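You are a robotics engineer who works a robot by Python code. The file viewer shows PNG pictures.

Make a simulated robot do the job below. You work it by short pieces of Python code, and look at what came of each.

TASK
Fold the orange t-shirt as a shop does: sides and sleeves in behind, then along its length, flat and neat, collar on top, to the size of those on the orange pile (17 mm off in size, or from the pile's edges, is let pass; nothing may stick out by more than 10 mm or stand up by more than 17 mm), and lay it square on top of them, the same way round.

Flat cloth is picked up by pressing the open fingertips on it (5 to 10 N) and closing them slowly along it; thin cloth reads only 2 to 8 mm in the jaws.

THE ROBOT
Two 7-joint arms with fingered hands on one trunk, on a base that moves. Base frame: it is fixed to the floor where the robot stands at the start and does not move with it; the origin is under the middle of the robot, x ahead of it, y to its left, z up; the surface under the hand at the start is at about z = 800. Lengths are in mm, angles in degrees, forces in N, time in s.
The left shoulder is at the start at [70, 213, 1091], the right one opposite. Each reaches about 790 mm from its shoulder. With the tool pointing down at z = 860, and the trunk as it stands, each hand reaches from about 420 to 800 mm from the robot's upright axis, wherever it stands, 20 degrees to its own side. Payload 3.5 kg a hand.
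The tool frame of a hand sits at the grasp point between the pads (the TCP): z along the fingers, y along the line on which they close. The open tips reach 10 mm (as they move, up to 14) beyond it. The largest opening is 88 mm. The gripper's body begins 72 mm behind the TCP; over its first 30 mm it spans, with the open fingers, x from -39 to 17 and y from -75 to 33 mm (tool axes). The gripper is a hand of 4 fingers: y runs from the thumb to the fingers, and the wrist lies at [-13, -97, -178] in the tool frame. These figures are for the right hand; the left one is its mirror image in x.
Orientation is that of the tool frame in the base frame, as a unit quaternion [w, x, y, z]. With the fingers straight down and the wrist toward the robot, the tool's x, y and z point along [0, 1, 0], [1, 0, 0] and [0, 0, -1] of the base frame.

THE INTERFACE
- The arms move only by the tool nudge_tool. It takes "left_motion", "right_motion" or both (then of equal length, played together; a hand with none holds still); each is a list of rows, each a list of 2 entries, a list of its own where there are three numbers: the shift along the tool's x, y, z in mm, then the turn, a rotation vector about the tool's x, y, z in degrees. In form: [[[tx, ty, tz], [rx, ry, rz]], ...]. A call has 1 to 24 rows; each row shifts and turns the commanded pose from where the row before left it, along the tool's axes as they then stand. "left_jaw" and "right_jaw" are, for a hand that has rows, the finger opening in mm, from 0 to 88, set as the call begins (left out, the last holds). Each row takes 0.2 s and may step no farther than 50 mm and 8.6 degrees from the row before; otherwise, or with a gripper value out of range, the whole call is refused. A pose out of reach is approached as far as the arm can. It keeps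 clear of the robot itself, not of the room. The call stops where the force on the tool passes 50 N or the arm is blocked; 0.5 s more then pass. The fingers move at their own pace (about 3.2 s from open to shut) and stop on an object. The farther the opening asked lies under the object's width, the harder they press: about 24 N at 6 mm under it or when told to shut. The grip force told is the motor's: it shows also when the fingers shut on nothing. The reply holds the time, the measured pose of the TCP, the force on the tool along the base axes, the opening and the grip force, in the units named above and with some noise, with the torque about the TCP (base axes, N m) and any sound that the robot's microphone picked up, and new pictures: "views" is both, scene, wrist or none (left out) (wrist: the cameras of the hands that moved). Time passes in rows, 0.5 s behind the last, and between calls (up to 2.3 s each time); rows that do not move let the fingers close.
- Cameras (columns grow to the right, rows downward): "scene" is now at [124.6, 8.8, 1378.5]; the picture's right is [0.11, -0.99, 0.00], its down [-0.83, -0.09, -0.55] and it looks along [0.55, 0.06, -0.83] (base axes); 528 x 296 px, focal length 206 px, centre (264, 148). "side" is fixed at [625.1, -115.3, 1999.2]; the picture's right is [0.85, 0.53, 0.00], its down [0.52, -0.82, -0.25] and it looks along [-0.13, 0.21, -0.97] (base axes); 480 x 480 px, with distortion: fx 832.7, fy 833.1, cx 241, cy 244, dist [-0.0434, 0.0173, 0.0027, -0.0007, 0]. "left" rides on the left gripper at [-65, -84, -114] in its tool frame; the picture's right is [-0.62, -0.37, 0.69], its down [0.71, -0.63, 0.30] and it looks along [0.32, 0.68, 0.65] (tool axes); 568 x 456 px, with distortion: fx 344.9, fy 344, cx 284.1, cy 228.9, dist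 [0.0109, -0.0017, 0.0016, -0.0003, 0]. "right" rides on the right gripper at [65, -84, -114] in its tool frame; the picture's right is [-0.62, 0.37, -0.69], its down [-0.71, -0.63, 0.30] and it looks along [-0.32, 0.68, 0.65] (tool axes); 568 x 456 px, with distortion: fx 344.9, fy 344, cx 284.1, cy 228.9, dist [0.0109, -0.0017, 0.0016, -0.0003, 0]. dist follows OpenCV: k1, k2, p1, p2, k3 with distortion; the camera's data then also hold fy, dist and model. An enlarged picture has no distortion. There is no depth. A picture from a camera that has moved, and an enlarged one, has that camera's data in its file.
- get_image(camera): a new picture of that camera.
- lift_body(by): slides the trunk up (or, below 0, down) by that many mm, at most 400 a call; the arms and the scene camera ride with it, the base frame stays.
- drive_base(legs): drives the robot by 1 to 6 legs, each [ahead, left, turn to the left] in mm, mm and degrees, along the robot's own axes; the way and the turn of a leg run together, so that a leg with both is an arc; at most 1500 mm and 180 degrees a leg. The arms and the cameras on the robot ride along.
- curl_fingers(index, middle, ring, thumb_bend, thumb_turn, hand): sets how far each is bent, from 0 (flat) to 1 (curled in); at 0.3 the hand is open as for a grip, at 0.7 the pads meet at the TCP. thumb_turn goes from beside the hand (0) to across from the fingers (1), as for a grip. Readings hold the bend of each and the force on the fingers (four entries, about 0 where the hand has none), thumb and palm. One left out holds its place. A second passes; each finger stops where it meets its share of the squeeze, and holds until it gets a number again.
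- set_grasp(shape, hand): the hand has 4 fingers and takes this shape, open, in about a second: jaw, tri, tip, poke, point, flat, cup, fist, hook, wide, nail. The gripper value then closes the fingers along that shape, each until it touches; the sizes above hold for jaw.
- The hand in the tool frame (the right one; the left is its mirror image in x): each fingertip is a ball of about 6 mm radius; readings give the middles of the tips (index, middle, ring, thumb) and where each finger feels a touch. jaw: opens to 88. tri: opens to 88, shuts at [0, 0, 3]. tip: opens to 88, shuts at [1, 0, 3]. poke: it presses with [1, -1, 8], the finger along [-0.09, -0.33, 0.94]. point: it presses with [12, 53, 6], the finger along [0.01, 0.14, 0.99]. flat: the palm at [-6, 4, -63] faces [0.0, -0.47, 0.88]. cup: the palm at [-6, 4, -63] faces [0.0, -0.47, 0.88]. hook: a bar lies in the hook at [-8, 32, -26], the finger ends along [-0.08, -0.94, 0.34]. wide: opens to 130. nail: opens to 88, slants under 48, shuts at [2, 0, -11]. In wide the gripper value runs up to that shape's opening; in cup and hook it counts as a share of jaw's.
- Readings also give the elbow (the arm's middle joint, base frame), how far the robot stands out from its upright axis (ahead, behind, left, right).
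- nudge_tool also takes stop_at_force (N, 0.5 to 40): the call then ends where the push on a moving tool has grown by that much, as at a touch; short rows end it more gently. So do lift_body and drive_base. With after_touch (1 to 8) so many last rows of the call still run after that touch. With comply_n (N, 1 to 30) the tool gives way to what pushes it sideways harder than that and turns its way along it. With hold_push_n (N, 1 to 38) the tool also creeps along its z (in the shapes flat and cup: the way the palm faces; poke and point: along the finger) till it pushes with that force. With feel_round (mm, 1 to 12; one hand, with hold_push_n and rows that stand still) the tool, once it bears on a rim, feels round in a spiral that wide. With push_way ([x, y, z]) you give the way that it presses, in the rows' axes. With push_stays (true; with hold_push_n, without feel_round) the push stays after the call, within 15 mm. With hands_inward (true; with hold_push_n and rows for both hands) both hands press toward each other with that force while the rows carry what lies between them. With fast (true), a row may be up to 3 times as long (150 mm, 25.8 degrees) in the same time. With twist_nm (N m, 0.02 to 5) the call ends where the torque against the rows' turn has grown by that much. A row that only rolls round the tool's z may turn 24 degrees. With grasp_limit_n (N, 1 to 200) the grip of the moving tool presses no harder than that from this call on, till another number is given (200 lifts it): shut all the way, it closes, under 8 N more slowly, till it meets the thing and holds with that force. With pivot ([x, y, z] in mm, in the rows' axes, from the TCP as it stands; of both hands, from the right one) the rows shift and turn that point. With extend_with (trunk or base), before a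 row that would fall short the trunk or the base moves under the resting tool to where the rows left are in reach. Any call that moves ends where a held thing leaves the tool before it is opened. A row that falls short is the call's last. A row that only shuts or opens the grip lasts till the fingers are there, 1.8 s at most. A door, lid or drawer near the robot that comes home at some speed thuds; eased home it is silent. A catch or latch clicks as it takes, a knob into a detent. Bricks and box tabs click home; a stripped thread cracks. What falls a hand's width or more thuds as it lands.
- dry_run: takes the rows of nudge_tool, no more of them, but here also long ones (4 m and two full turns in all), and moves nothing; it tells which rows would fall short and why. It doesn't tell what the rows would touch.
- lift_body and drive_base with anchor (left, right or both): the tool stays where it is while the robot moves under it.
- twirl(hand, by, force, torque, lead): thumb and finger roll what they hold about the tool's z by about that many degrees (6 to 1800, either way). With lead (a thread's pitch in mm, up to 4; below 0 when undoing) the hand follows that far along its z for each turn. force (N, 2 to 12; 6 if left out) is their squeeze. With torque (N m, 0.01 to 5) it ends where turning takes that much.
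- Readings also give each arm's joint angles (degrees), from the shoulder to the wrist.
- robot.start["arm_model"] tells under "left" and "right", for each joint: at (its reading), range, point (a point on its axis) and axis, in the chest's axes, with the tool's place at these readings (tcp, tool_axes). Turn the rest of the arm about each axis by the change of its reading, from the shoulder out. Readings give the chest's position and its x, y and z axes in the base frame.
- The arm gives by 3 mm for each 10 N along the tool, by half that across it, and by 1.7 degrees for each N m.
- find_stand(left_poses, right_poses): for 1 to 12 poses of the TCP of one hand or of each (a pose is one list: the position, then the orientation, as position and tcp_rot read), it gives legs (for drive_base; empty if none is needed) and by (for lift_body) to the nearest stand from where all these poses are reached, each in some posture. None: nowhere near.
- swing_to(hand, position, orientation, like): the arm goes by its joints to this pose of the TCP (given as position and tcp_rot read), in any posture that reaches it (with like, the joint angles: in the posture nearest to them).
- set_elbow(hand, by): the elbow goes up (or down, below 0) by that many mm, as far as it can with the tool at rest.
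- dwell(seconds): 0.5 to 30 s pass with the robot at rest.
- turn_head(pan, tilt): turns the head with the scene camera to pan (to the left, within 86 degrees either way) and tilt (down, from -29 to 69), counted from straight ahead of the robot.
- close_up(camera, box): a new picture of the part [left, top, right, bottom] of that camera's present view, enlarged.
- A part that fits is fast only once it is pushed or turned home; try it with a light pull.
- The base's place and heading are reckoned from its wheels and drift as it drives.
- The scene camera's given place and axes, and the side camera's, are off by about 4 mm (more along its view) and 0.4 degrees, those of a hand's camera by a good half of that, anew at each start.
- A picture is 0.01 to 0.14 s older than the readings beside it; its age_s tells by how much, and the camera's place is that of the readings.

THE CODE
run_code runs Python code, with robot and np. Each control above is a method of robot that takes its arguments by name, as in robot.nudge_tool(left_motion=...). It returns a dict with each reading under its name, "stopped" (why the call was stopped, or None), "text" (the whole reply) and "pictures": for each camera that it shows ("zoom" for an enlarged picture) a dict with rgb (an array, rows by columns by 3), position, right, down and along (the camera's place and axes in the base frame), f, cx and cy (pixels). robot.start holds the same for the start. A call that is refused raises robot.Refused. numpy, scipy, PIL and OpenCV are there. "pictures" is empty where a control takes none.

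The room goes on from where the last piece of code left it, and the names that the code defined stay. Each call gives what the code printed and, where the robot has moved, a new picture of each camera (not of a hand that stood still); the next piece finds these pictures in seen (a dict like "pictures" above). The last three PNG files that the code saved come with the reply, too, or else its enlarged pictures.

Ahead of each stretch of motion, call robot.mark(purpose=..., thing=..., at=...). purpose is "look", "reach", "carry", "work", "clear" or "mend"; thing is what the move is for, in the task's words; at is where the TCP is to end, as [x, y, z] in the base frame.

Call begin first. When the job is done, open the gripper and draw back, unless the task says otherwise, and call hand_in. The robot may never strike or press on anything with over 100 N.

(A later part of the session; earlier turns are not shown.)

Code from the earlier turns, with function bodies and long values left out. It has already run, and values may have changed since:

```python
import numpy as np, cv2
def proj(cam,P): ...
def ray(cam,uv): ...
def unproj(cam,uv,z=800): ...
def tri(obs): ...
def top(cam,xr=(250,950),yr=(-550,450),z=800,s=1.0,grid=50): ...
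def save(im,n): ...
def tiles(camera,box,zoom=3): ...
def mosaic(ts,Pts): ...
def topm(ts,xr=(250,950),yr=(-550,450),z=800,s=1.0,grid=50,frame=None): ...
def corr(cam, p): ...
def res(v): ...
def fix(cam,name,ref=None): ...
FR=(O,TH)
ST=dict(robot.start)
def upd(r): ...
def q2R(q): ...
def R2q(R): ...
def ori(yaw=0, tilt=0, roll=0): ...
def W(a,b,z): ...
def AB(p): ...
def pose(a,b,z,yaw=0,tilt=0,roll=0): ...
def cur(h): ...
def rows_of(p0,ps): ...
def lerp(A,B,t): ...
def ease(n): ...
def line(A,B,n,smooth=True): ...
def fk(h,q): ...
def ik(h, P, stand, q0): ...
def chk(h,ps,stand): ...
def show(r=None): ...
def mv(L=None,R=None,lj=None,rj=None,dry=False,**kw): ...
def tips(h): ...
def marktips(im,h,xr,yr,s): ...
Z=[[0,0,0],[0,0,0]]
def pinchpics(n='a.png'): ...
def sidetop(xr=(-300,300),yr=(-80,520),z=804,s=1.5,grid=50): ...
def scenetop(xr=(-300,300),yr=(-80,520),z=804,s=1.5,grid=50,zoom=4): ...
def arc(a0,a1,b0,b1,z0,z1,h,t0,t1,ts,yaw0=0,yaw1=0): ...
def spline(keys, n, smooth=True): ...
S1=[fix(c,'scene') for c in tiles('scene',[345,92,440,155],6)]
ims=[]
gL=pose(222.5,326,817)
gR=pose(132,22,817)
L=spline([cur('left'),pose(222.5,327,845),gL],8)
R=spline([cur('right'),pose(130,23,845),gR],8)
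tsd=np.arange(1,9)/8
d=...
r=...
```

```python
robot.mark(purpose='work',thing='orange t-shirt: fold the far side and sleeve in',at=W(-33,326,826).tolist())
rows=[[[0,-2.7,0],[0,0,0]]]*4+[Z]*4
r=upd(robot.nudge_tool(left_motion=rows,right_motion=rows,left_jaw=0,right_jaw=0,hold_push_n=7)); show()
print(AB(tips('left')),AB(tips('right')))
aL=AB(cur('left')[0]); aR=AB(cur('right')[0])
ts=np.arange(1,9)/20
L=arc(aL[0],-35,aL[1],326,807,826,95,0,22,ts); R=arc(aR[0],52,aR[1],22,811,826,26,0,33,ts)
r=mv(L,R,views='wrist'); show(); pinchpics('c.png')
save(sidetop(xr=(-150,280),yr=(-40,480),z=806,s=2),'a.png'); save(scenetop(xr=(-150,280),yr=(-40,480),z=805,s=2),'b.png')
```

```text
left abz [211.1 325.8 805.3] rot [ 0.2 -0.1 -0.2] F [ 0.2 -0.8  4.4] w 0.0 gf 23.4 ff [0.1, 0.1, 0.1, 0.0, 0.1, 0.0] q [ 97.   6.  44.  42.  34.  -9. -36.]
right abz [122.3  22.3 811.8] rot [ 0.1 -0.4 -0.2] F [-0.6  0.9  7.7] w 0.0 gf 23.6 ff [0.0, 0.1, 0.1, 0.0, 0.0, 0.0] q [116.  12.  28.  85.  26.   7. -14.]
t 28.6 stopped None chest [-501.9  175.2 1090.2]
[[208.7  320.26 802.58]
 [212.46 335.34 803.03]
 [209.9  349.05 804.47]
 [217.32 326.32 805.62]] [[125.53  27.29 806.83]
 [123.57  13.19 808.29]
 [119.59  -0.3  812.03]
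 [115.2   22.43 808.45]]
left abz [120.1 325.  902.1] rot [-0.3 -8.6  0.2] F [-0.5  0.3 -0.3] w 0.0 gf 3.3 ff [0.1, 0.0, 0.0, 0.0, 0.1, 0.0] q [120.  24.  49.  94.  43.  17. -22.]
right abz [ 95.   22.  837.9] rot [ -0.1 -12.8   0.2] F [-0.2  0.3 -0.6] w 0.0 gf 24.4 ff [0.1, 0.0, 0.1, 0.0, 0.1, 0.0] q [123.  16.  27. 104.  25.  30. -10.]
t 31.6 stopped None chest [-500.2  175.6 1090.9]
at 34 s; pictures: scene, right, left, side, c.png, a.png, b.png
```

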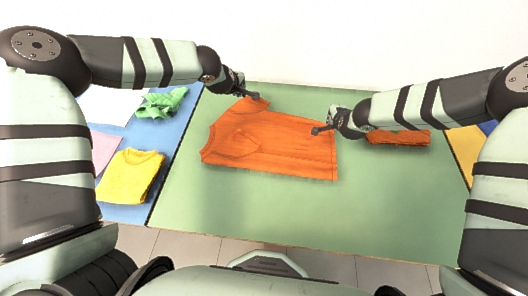

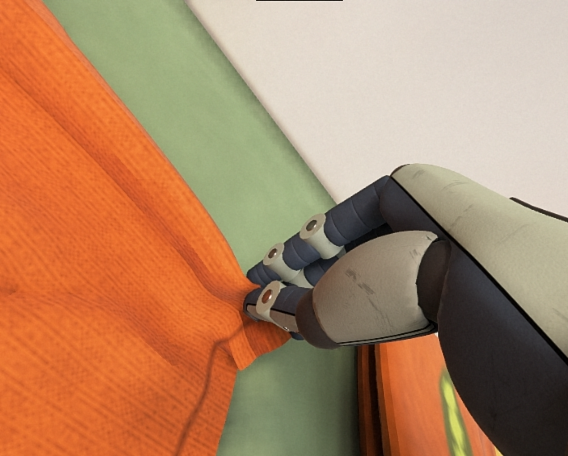

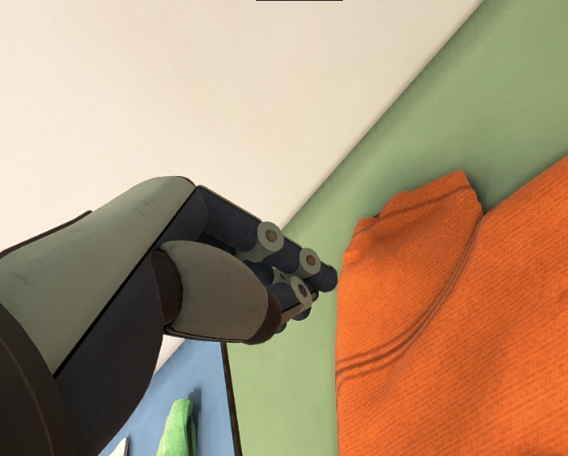

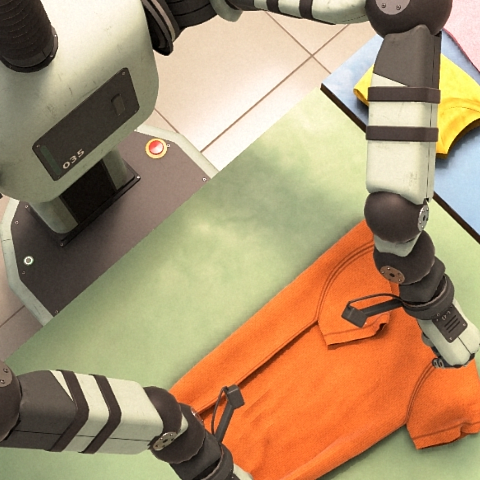

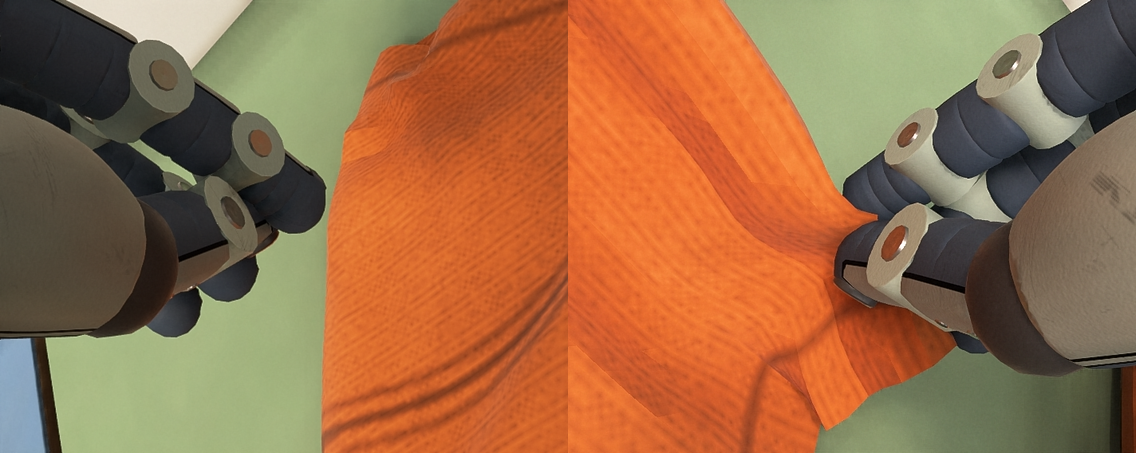

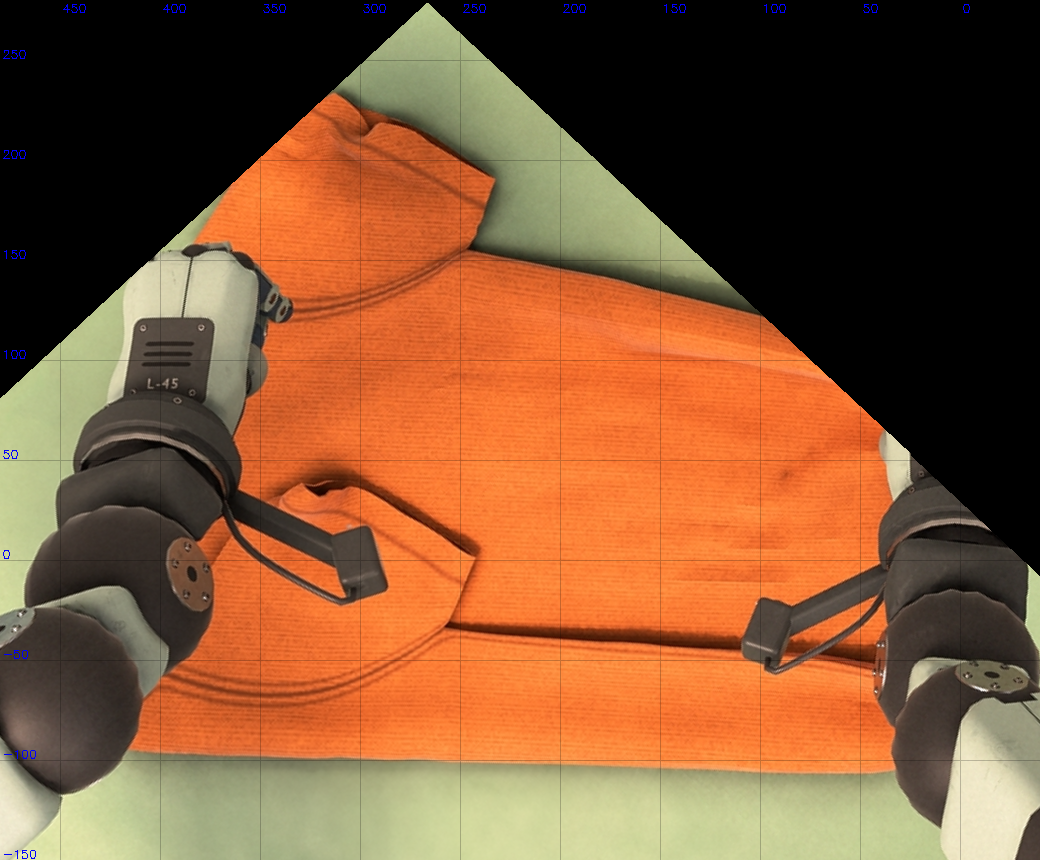

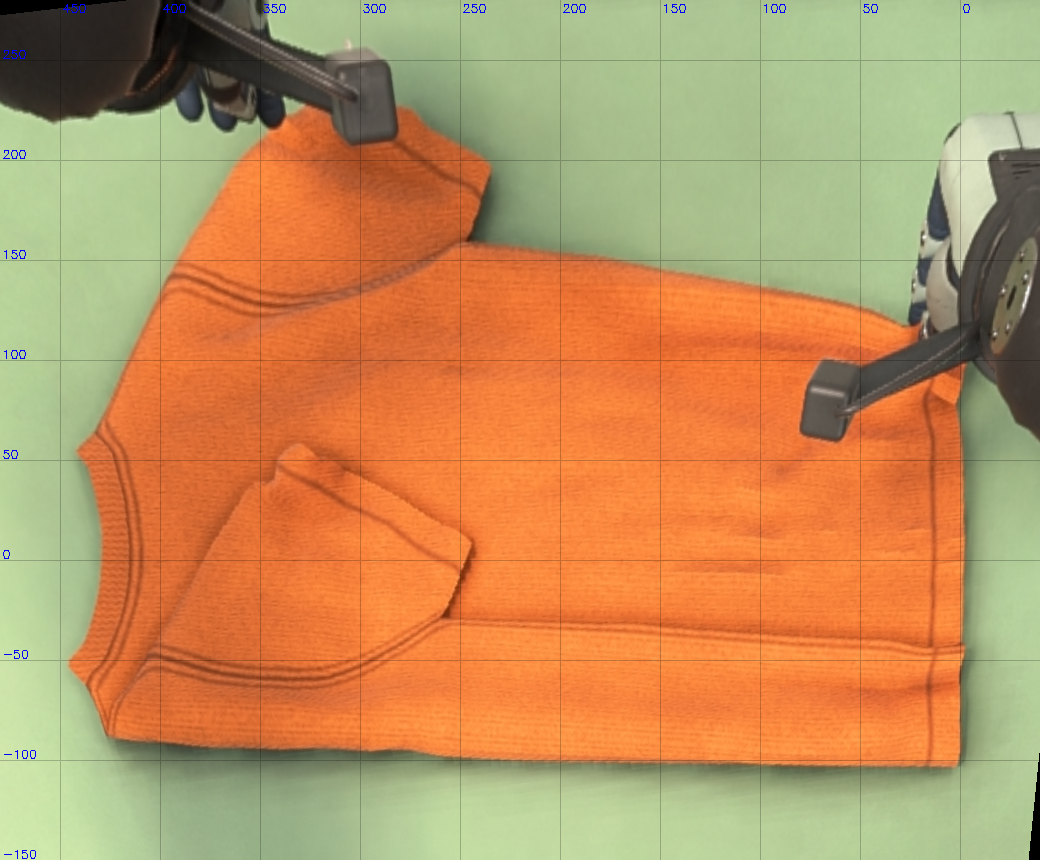

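```python
print(ST['left_fingertips'],ST['left_bend'],ST['right_fingertips'],ST['right_bend'])
a=robot.close_up(camera='left',box=[320,140,520,300])['pictures']['zoom']
c=robot.close_up(camera='side',box=[390,370,480,460])['pictures']['zoom']
save(a['rgb'],'a.png'); save(c['rgb'],'b.png')
save(np.hstack([topm([fix(t,'left') for t in tiles('left',[300,100,568,400],2)],xr=(130,280),yr=(220,400),z=z,s=3.5,grid=20,frame=FR) for z in (804,)]+[scenetop(xr=(130,280),yr=(220,400),z=806,s=3.5,grid=20,zoom=6)]),'c.png')
```

```text
[[-9.0, -0.3, 1.3], [9.7, 1.4, 2.4], [23.2, 2.1, 1.7], [-0.6, 5.2, -0.5]] [0.71, 0.71, 0.71, 0.7, 1.0] [[5.0, 3.2, 5.0], [-9.1, 1.3, 3.5], [-22.6, -2.6, -0.3], [-0.2, -5.7, 2.9]] [0.7, 0.71, 0.72, 0.7, 1.0]
at 37 s; pictures: a.png, b.png, c.png
```

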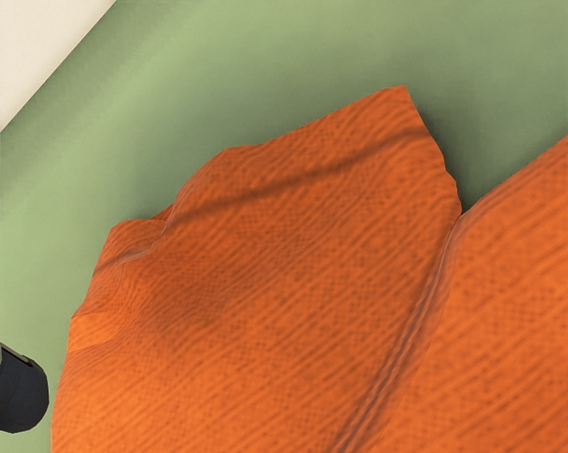

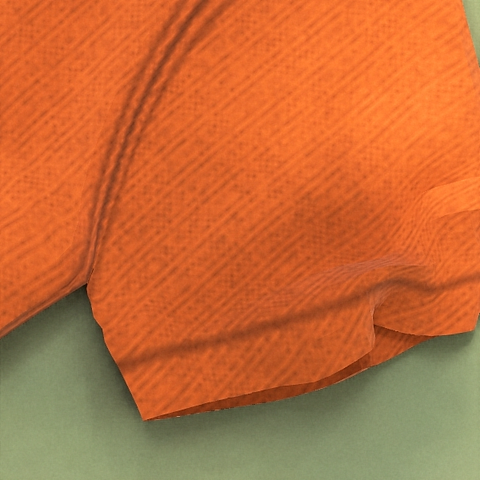

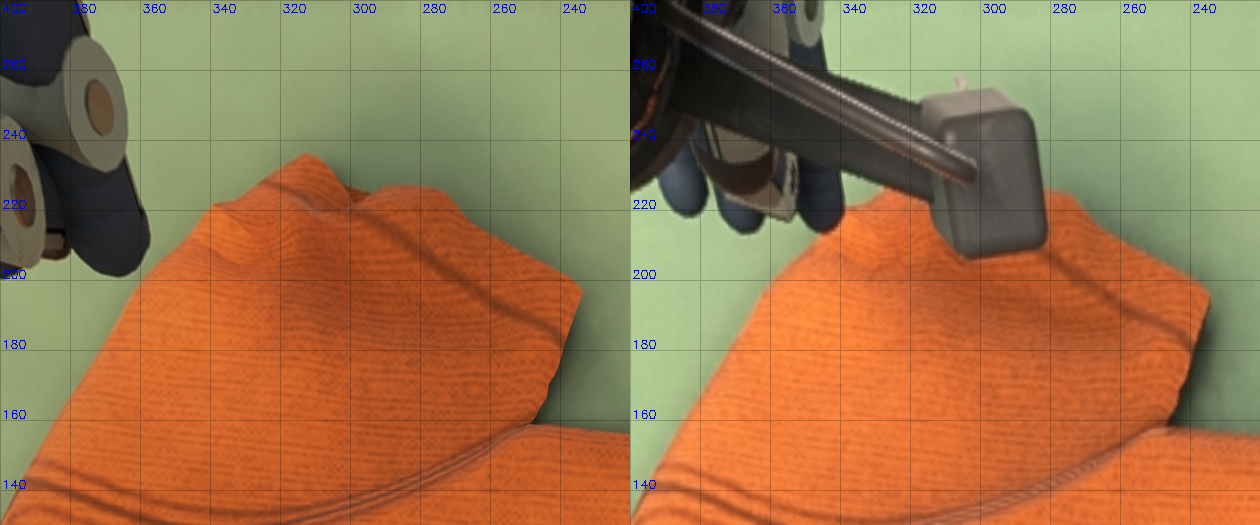

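```python
robot.mark(purpose='mend',thing='orange t-shirt: grip the far sleeve again',at=W(203,317,807).tolist())
L=spline([cur('left'),pose(185,319,865,0,2),pose(202,317,835),pose(203,317,816)],9)
r=mv(L,None,lj=36); show()
r=upd(robot.nudge_tool(left_motion=[Z]*5,hold_push_n=7,views='wrist')); show(); print(AB(tips('left')))
a=robot.close_up(camera='left',box=[220,200,420,380])['pictures']['zoom']; save(a['rgb'],'a.png')
```

```text
left abz [203.6 317.6 815.9] rot [ 0.2 -0.1  0.1] F [-0.5 -0.1 -0.2] w 35.8 gf 0.1 ff [0.0, 0.1, 0.0, 0.0, 0.1, 0.1] q [100.   7.  44.  49.  36.  -6. -33.]
right abz [ 95.   21.9 837.8] rot [ -0.1 -12.8   0.2] F [-0.2  0.1 -0.5] w 0.0 gf 24.6 ff [0.0, 0.1, 0.0, 0.0, 0.0, 0.0] q [123.  16.  27. 104.  25.  30. -10.]
t 38.8 stopped None chest [-499.7  175.3 1090.9]
left abz [203.8 317.2 806.7] rot [ 0.1 -0.4  0.1] F [-0.7 -0.3  7.2] w 36.2 gf 0.2 ff [0.0, 0.0, 0.0, 0.1, 0.0, 0.1] q [ 99.   6.  44.  47.  34.  -6. -33.]
right abz [ 94.3  21.6 838.2] rot [ -0.1 -12.8   0.2] F [-0.5  0.3 -0.5] w 0.0 gf 23.4 ff [0.0, 0.0, 0.1, 0.1, 0.0, 0.0] q [122.  16.  27. 104.  25.  30. -10.]
t 40.2 stopped None chest [-501.6  175.  1091.3]
[[227.63 311.62 803.75]
 [227.9  325.62 803.88]
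 [228.35 340.71 807.52]
 [178.51 318.43 804.13]]
at 41 s; pictures: scene, left, side, a.png
```

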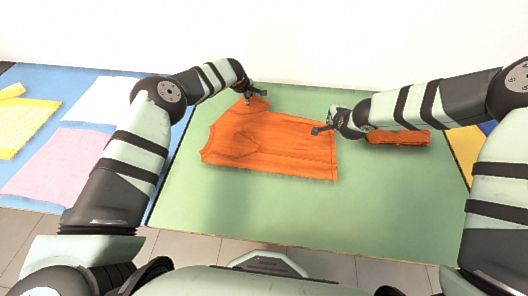

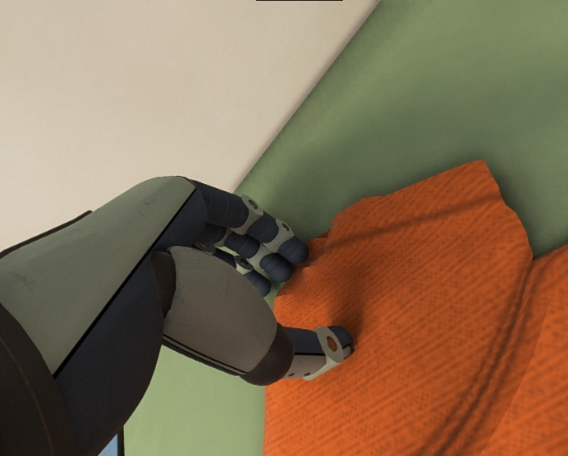

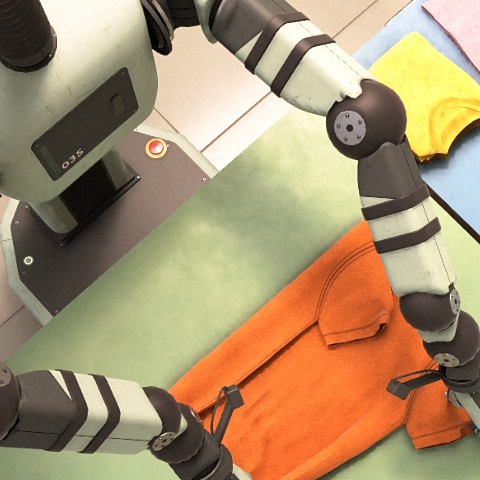

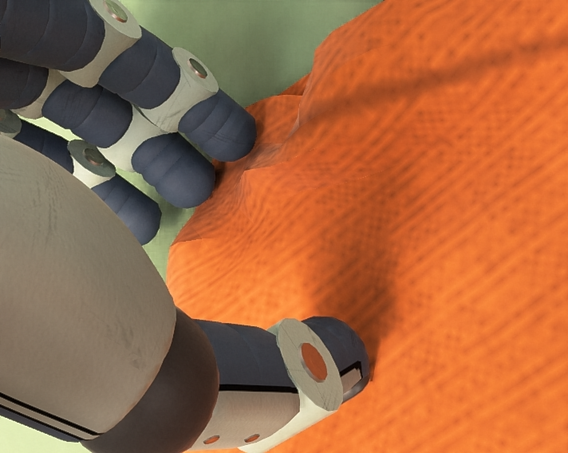

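```python
rows=[[[0,-2.7,0],[0,0,0]]]*6+[Z]*3
r=upd(robot.nudge_tool(left_motion=rows,left_jaw=0,hold_push_n=7,grasp_limit_n=12,views='wrist')); show(); print(ST['left_fingertips'],AB(tips('left')))
a=robot.close_up(camera='left',box=[220,200,420,380])['pictures']['zoom']; save(a['rgb'],'a.png')
save(scenetop(xr=(-150,280),yr=(-40,480),z=805,s=2),'b.png')
```

```text
left abz [187.9 316.6 807.6] rot [ 0.1 -0.5  0.1] F [ 0.2 -0.1  7.8] w 0.0 gf 12.0 ff [0.0, 0.0, 0.0, 0.0, 0.0, 0.1] q [101.  10.  44.  57.  35.  -1. -31.]
right abz [ 94.5  21.6 838. ] rot [ -0.1 -12.8   0.2] F [-0.4  0.4 -0.6] w 0.0 gf 24.5 ff [0.0, 0.0, 0.0, 0.1, 0.1, 0.0] q [122.  16.  27. 104.  25.  30. -10.]
t 42.8 stopped None chest [-501.3  175.  1091.2]
[[-4.3, 3.0, 3.5], [10.0, 1.6, 4.3], [22.9, -1.9, 0.8], [0.4, -9.3, 4.5]] [[190.96 312.27 804.12]
 [189.54 326.57 803.32]
 [185.98 339.46 806.81]
 [178.66 316.95 803.02]]
at 44 s; pictures: scene, left, side, a.png, b.png
```

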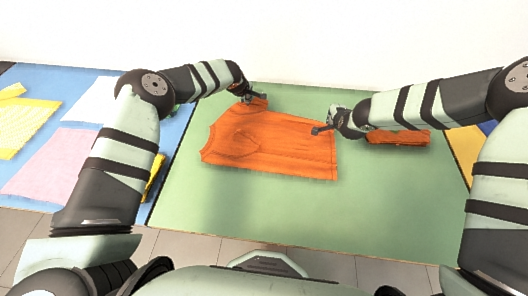

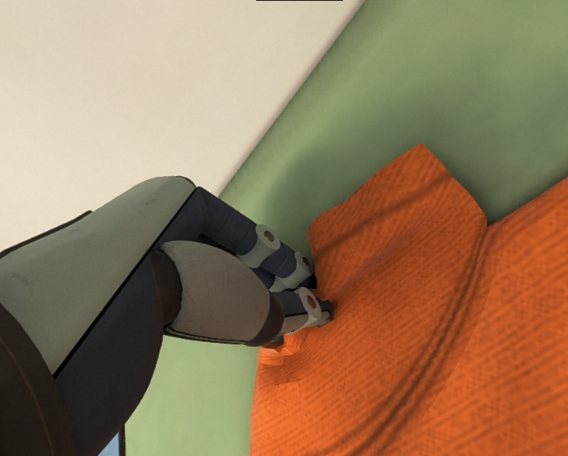

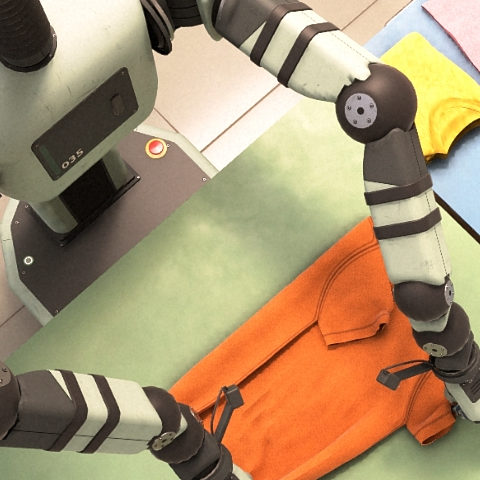

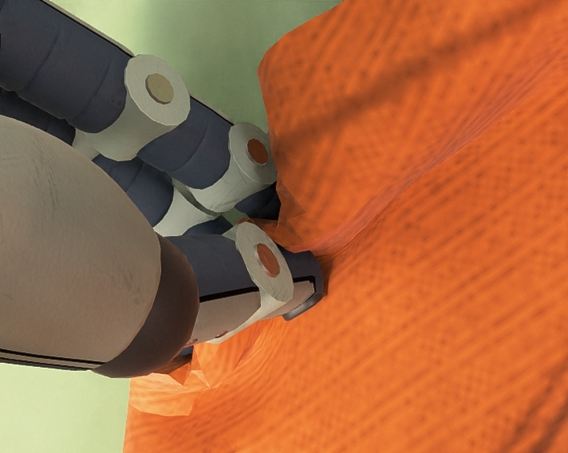

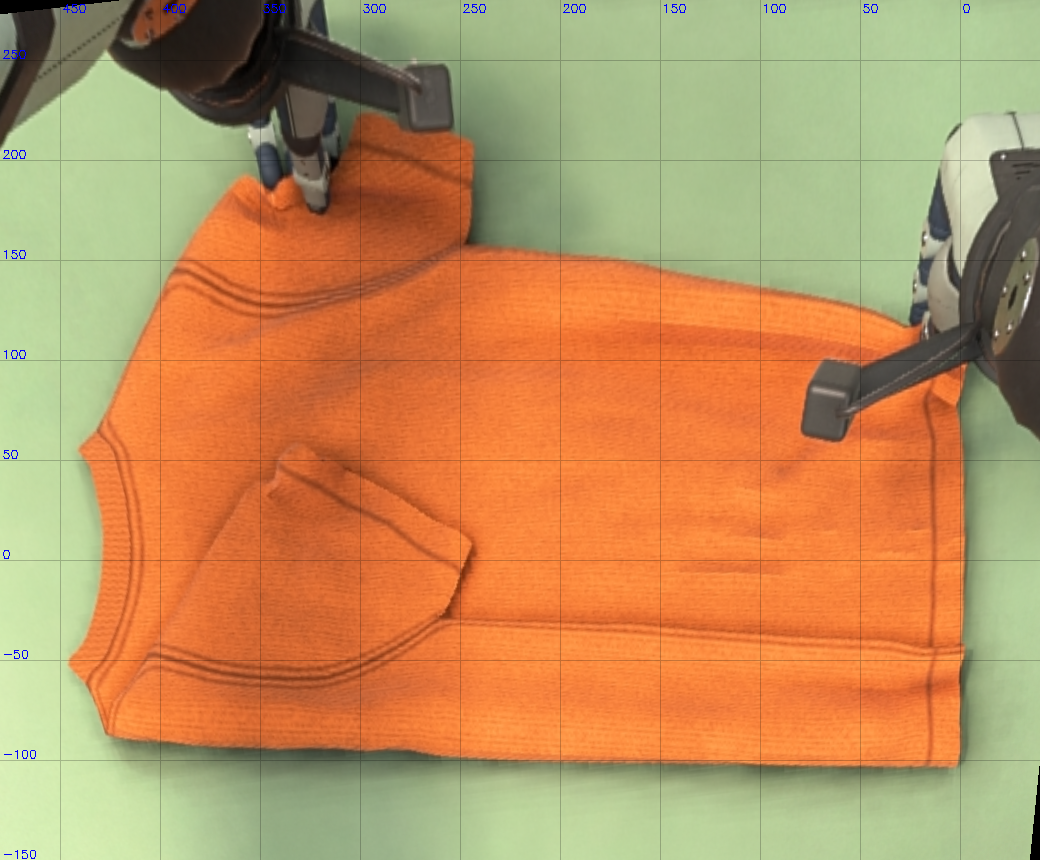

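```python
robot.mark(purpose='work',thing='orange t-shirt: fold the far side and sleeve in',at=W(-5,321,828).tolist())
ts=np.arange(1,9)/20
L=arc(188,-5,316.6,322,807.6,828,84,0,24,ts)
r=mv(L,None,views='wrist'); show(); print(ST['left_fingertips'])
save(sidetop(xr=(-150,280),yr=(-40,480),z=806,s=2),'a.png'); save(scenetop(xr=(-150,280),yr=(-40,480),z=805,s=2),'b.png')
```

```text
left abz [115.5 319.7 891.1] rot [-0.1 -9.2  0.1] F [0.  0.  0.2] w 0.0 gf 11.8 ff [0.0, 0.0, 0.1, 0.1, 0.1, 0.1] q [120.  23.  46.  96.  41.  19. -20.]
right abz [ 94.9  22.1 838. ] rot [ -0.1 -12.8   0.2] F [-0.3  0.4 -0.5] w 0.0 gf 23.6 ff [0.0, 0.0, 0.0, 0.0, 0.0, 0.0] q [123.  16.  27. 104.  25.  30. -10.]
t 45.9 stopped None chest [-500.3  175.6 1091.1]
[[-2.4, 2.5, 2.7], [10.0, 0.7, 4.6], [22.9, -1.9, 0.8], [1.7, -7.8, 3.7]]
at 46 s; pictures: scene, left, side, a.png, b.png
```

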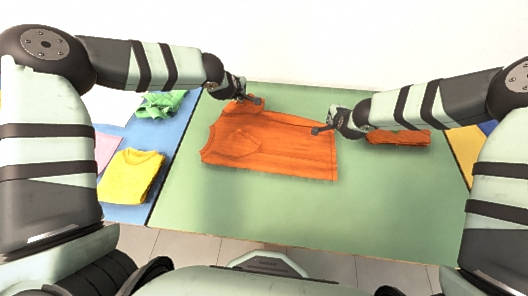

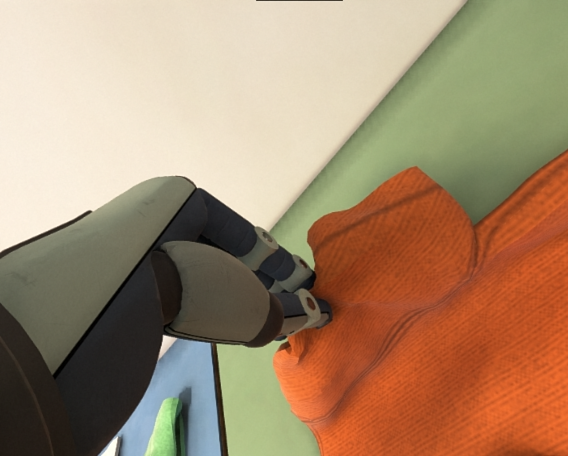

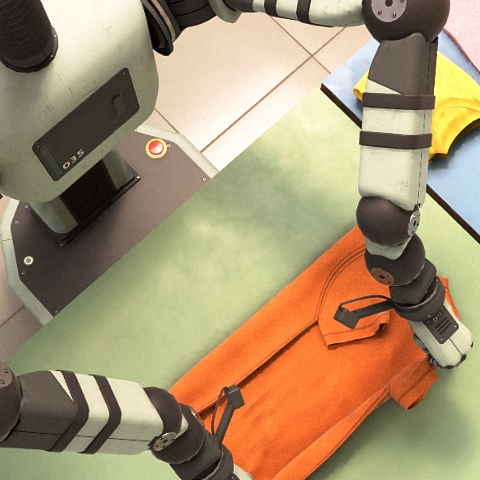

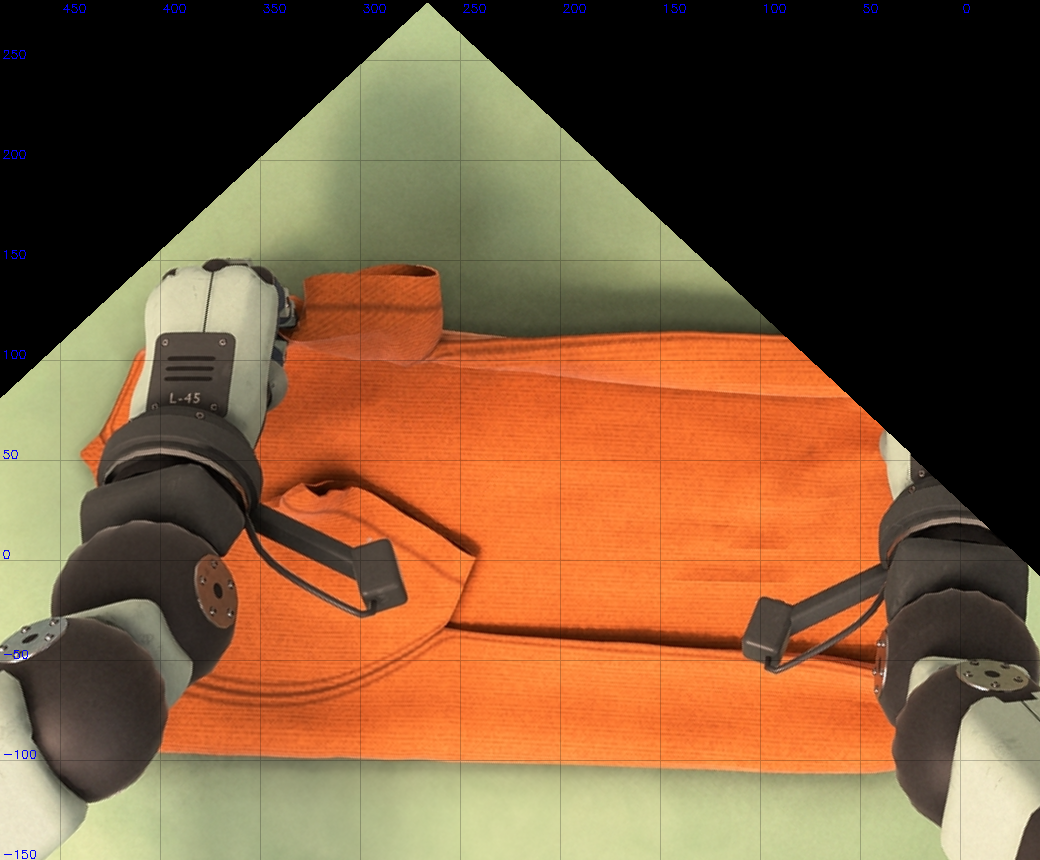

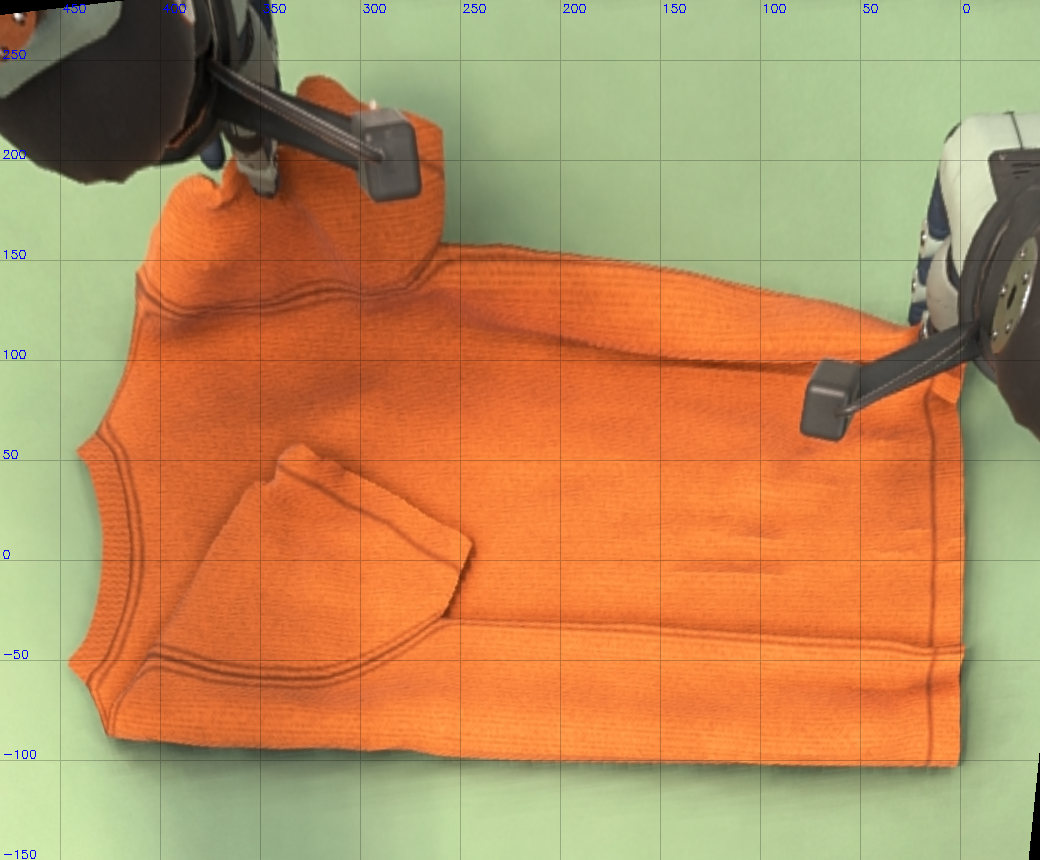

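```python
ts=np.arange(9,19)/20
L=arc(188,-5,316.6,322,807.6,828,84,0,24,ts); R=arc(122.3,52,22.3,22,811,826,26,0,33,ts)
L=[(p,ori(0,9.5+(36-9.5)*(i+1)/10)) for i,(p,_) in enumerate(L)]
R=[(p,ori(0,13+(38-13)*(i+1)/10)) for i,(p,_) in enumerate(R)]
d=mv(L+[pose(-5,322,830,0,36),pose(-45,322,850,0,25),pose(-60,322,900,0,10)],R+[pose(52,22,826,0,38),pose(10,22,845,0,28),pose(0,22,900,0,10)],dry=True); print(d['text'])
if 'fall short' not in d['text']:
    r=mv(L,R,views='wrist'); show(); pinchpics('c.png')
    save(sidetop(xr=(-150,200),yr=(-40,480),z=808,s=2),'a.png'); save(scenetop(xr=(-150,200),yr=(-40,480),z=808,s=2),'b.png')
```

```text
every row is in reach
left fingertips at the last pose, as now bent (base frame): [[608.0, 171.0, 897.0], [611.0, 184.0, 895.0], [610.0, 197.0, 899.0], [600.0, 178.0, 895.0]]
right fingertips at the last pose, as now bent (base frame): [[592.0, -128.0, 897.0], [587.0, -141.0, 896.0], [580.0, -153.0, 900.0], [582.0, -130.0, 896.0]]
left abz [  8.2 322.9 852. ] rot [  0.1 -36.   -0.4] F [-0.   0.1 -0.4] w 0.0 gf 12.2 ff [0.1, 0.0, 0.0, 0.0, 0.0, 0.1] q [101.  30.  54. 128.  67.  83.   7.]
right abz [ 56.1  21.7 832.6] rot [ -0.1 -37.8   0. ] F [-1.2  0.6 -1.2] w 0.0 gf 24.5 ff [0.0, 0.0, 0.0, 0.0, 0.0, 0.0] q [115.  13.  22. 118.  20.  76.  -6.]
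t 48.8 stopped None chest [-500.7  175.4 1089.3]
at 49 s; pictures: scene, right, left, side, c.png, a.png, b.png
```

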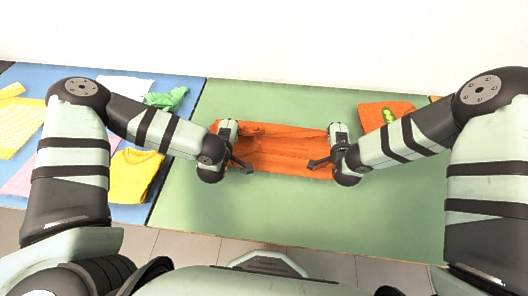

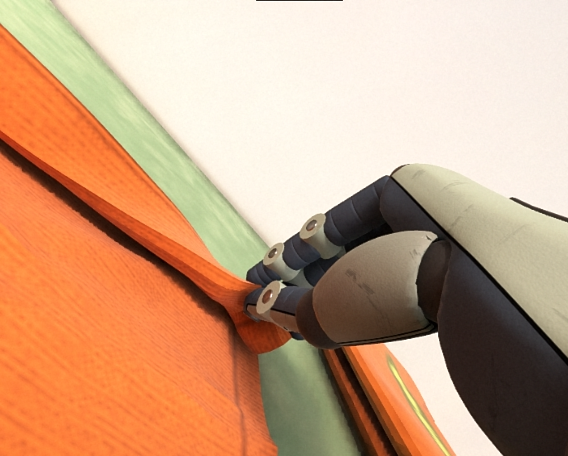

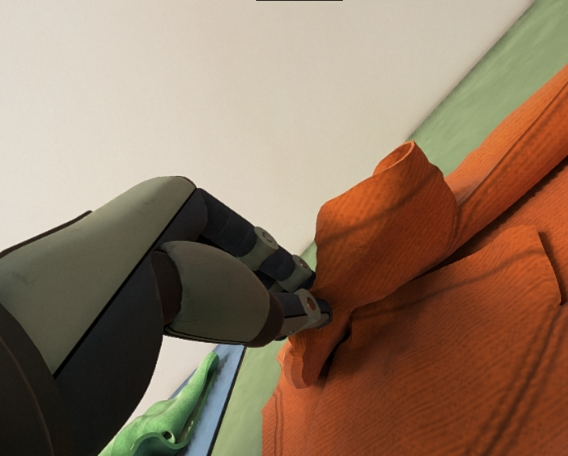

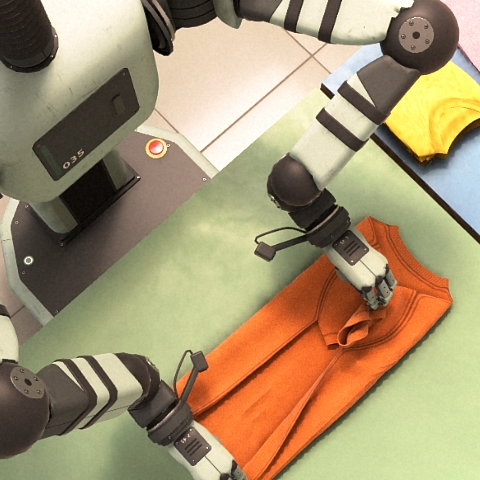

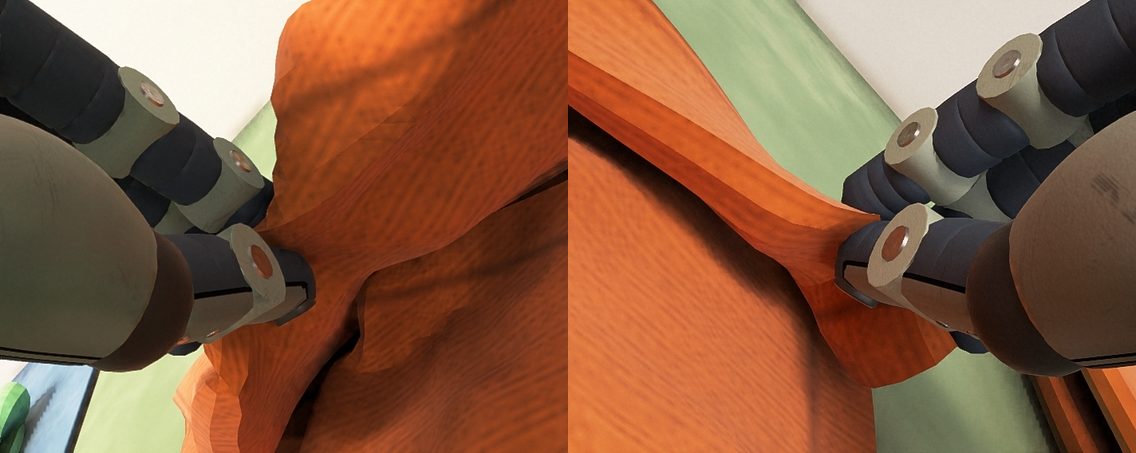

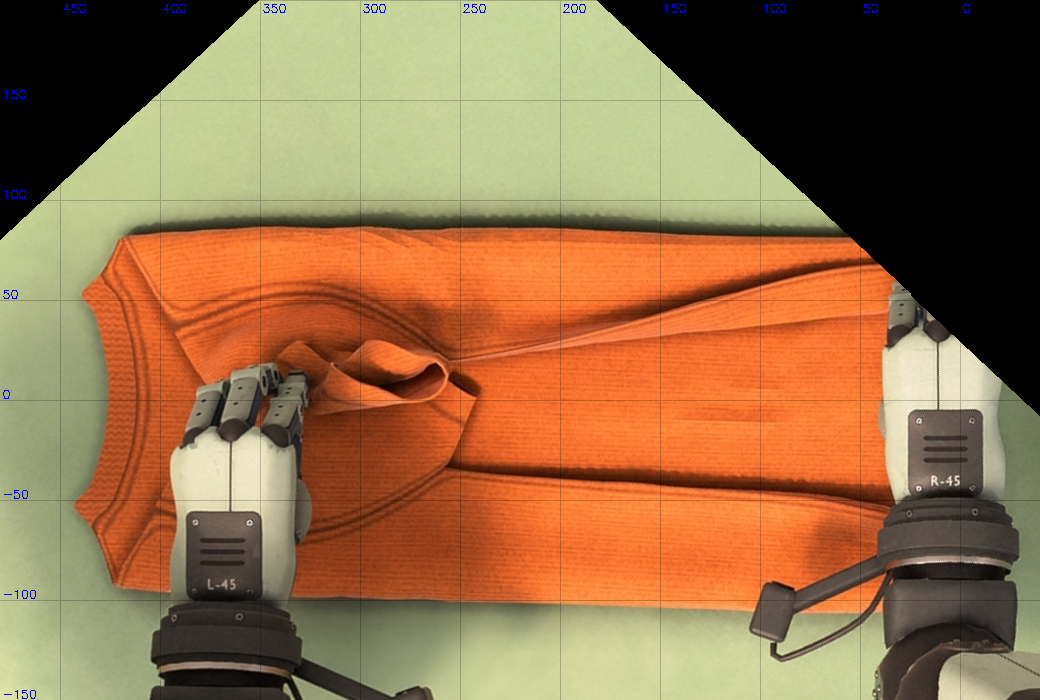

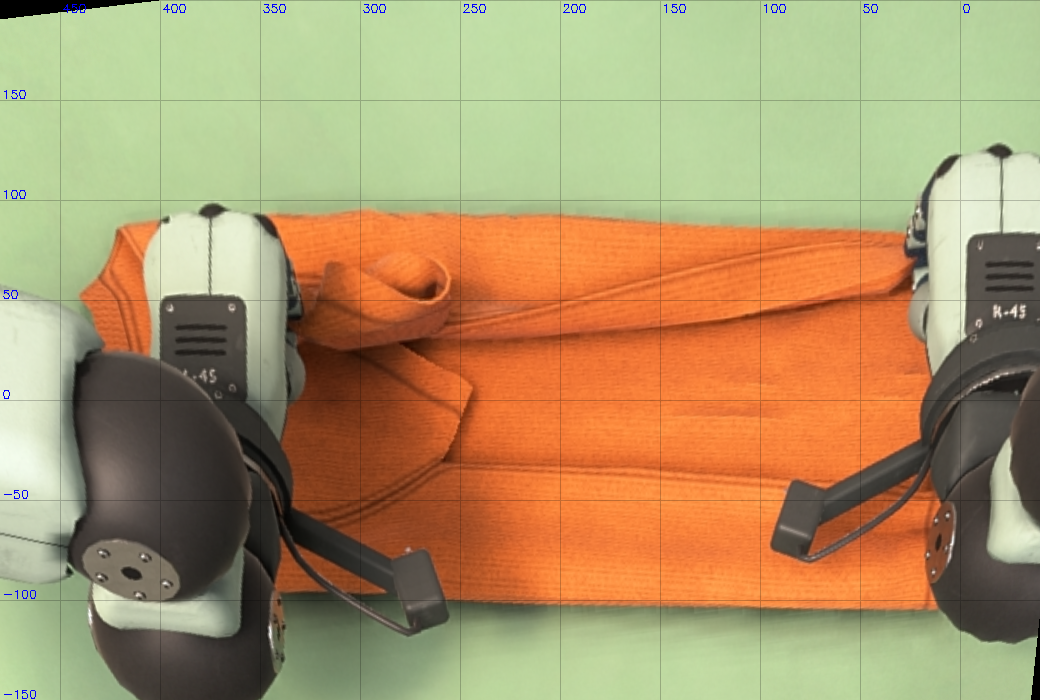

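```python
L=line(cur('left'),pose(3,323,834,0,36),3); R=line(cur('right'),pose(52,22,827,0,38),3)
r=mv(L,R); show()
robot.mark(purpose='clear',thing='orange t-shirt: let go of the far flap',at=W(-65,323,900).tolist())
cl,cr=cur('left'),cur('right')
L=[cl,cl]+spline([cl,pose(-25,323,839,0,31),pose(-55,323,856,0,20),pose(-62,323,900,0,5)],12)
R=[cr,cr]+spline([cr,pose(24,22,831,0,34),pose(0,22,850,0,22),pose(-4,22,900,0,5)],12)
r=mv(L,R,lj=40,rj=40,views='wrist'); show()
save(sidetop(xr=(-150,200),yr=(-40,480),z=808,s=2),'a.png'); save(scenetop(xr=(-150,200),yr=(-40,480),z=808,s=2),'b.png')
```

```text
left abz [  2.2 322.2 833.6] rot [  0.2 -36.    0. ] F [0. 0. 0.] w 0.0 gf 12.0 ff [0.0, 0.0, 0.0, 0.1, 0.0, 0.0] q [ 97.  30.  55. 126.  66.  86.   5.]
right abz [ 53.1  21.3 827. ] rot [ -0.1 -38.2   0. ] F [-1.1  0.6 -1.3] w 0.0 gf 23.8 ff [0.0, 0.0, 0.1, 0.0, 0.0, 0.0] q [114.  13.  22. 118.  19.  78.  -6.]
t 49.9 stopped None chest [-500.7  175.4 1089.3]
left abz [-62.6 323.3 900.3] rot [-0.2 -5.   0. ] F [-0.1  0.2  0.2] w 39.7 gf 0.1 ff [0.1, 0.0, 0.0, 0.1, 0.0, 0.1] q [  43.   37.  123.  138.  -55.  115. -169.]
right abz [ -5.   22.2 900.5] rot [ 0.1 -5.   0.2] F [-0.1  0.1 -0.2] w 39.9 gf 0.2 ff [0.1, 0.0, 0.0, 0.0, 0.1, 0.1] q [115.  40.  69. 124.  70.  28.  -9.]
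t 55.6 stopped None chest [-501.2  175.3 1091.1]
at 56 s; pictures: scene, right, left, side, a.png, b.png
```

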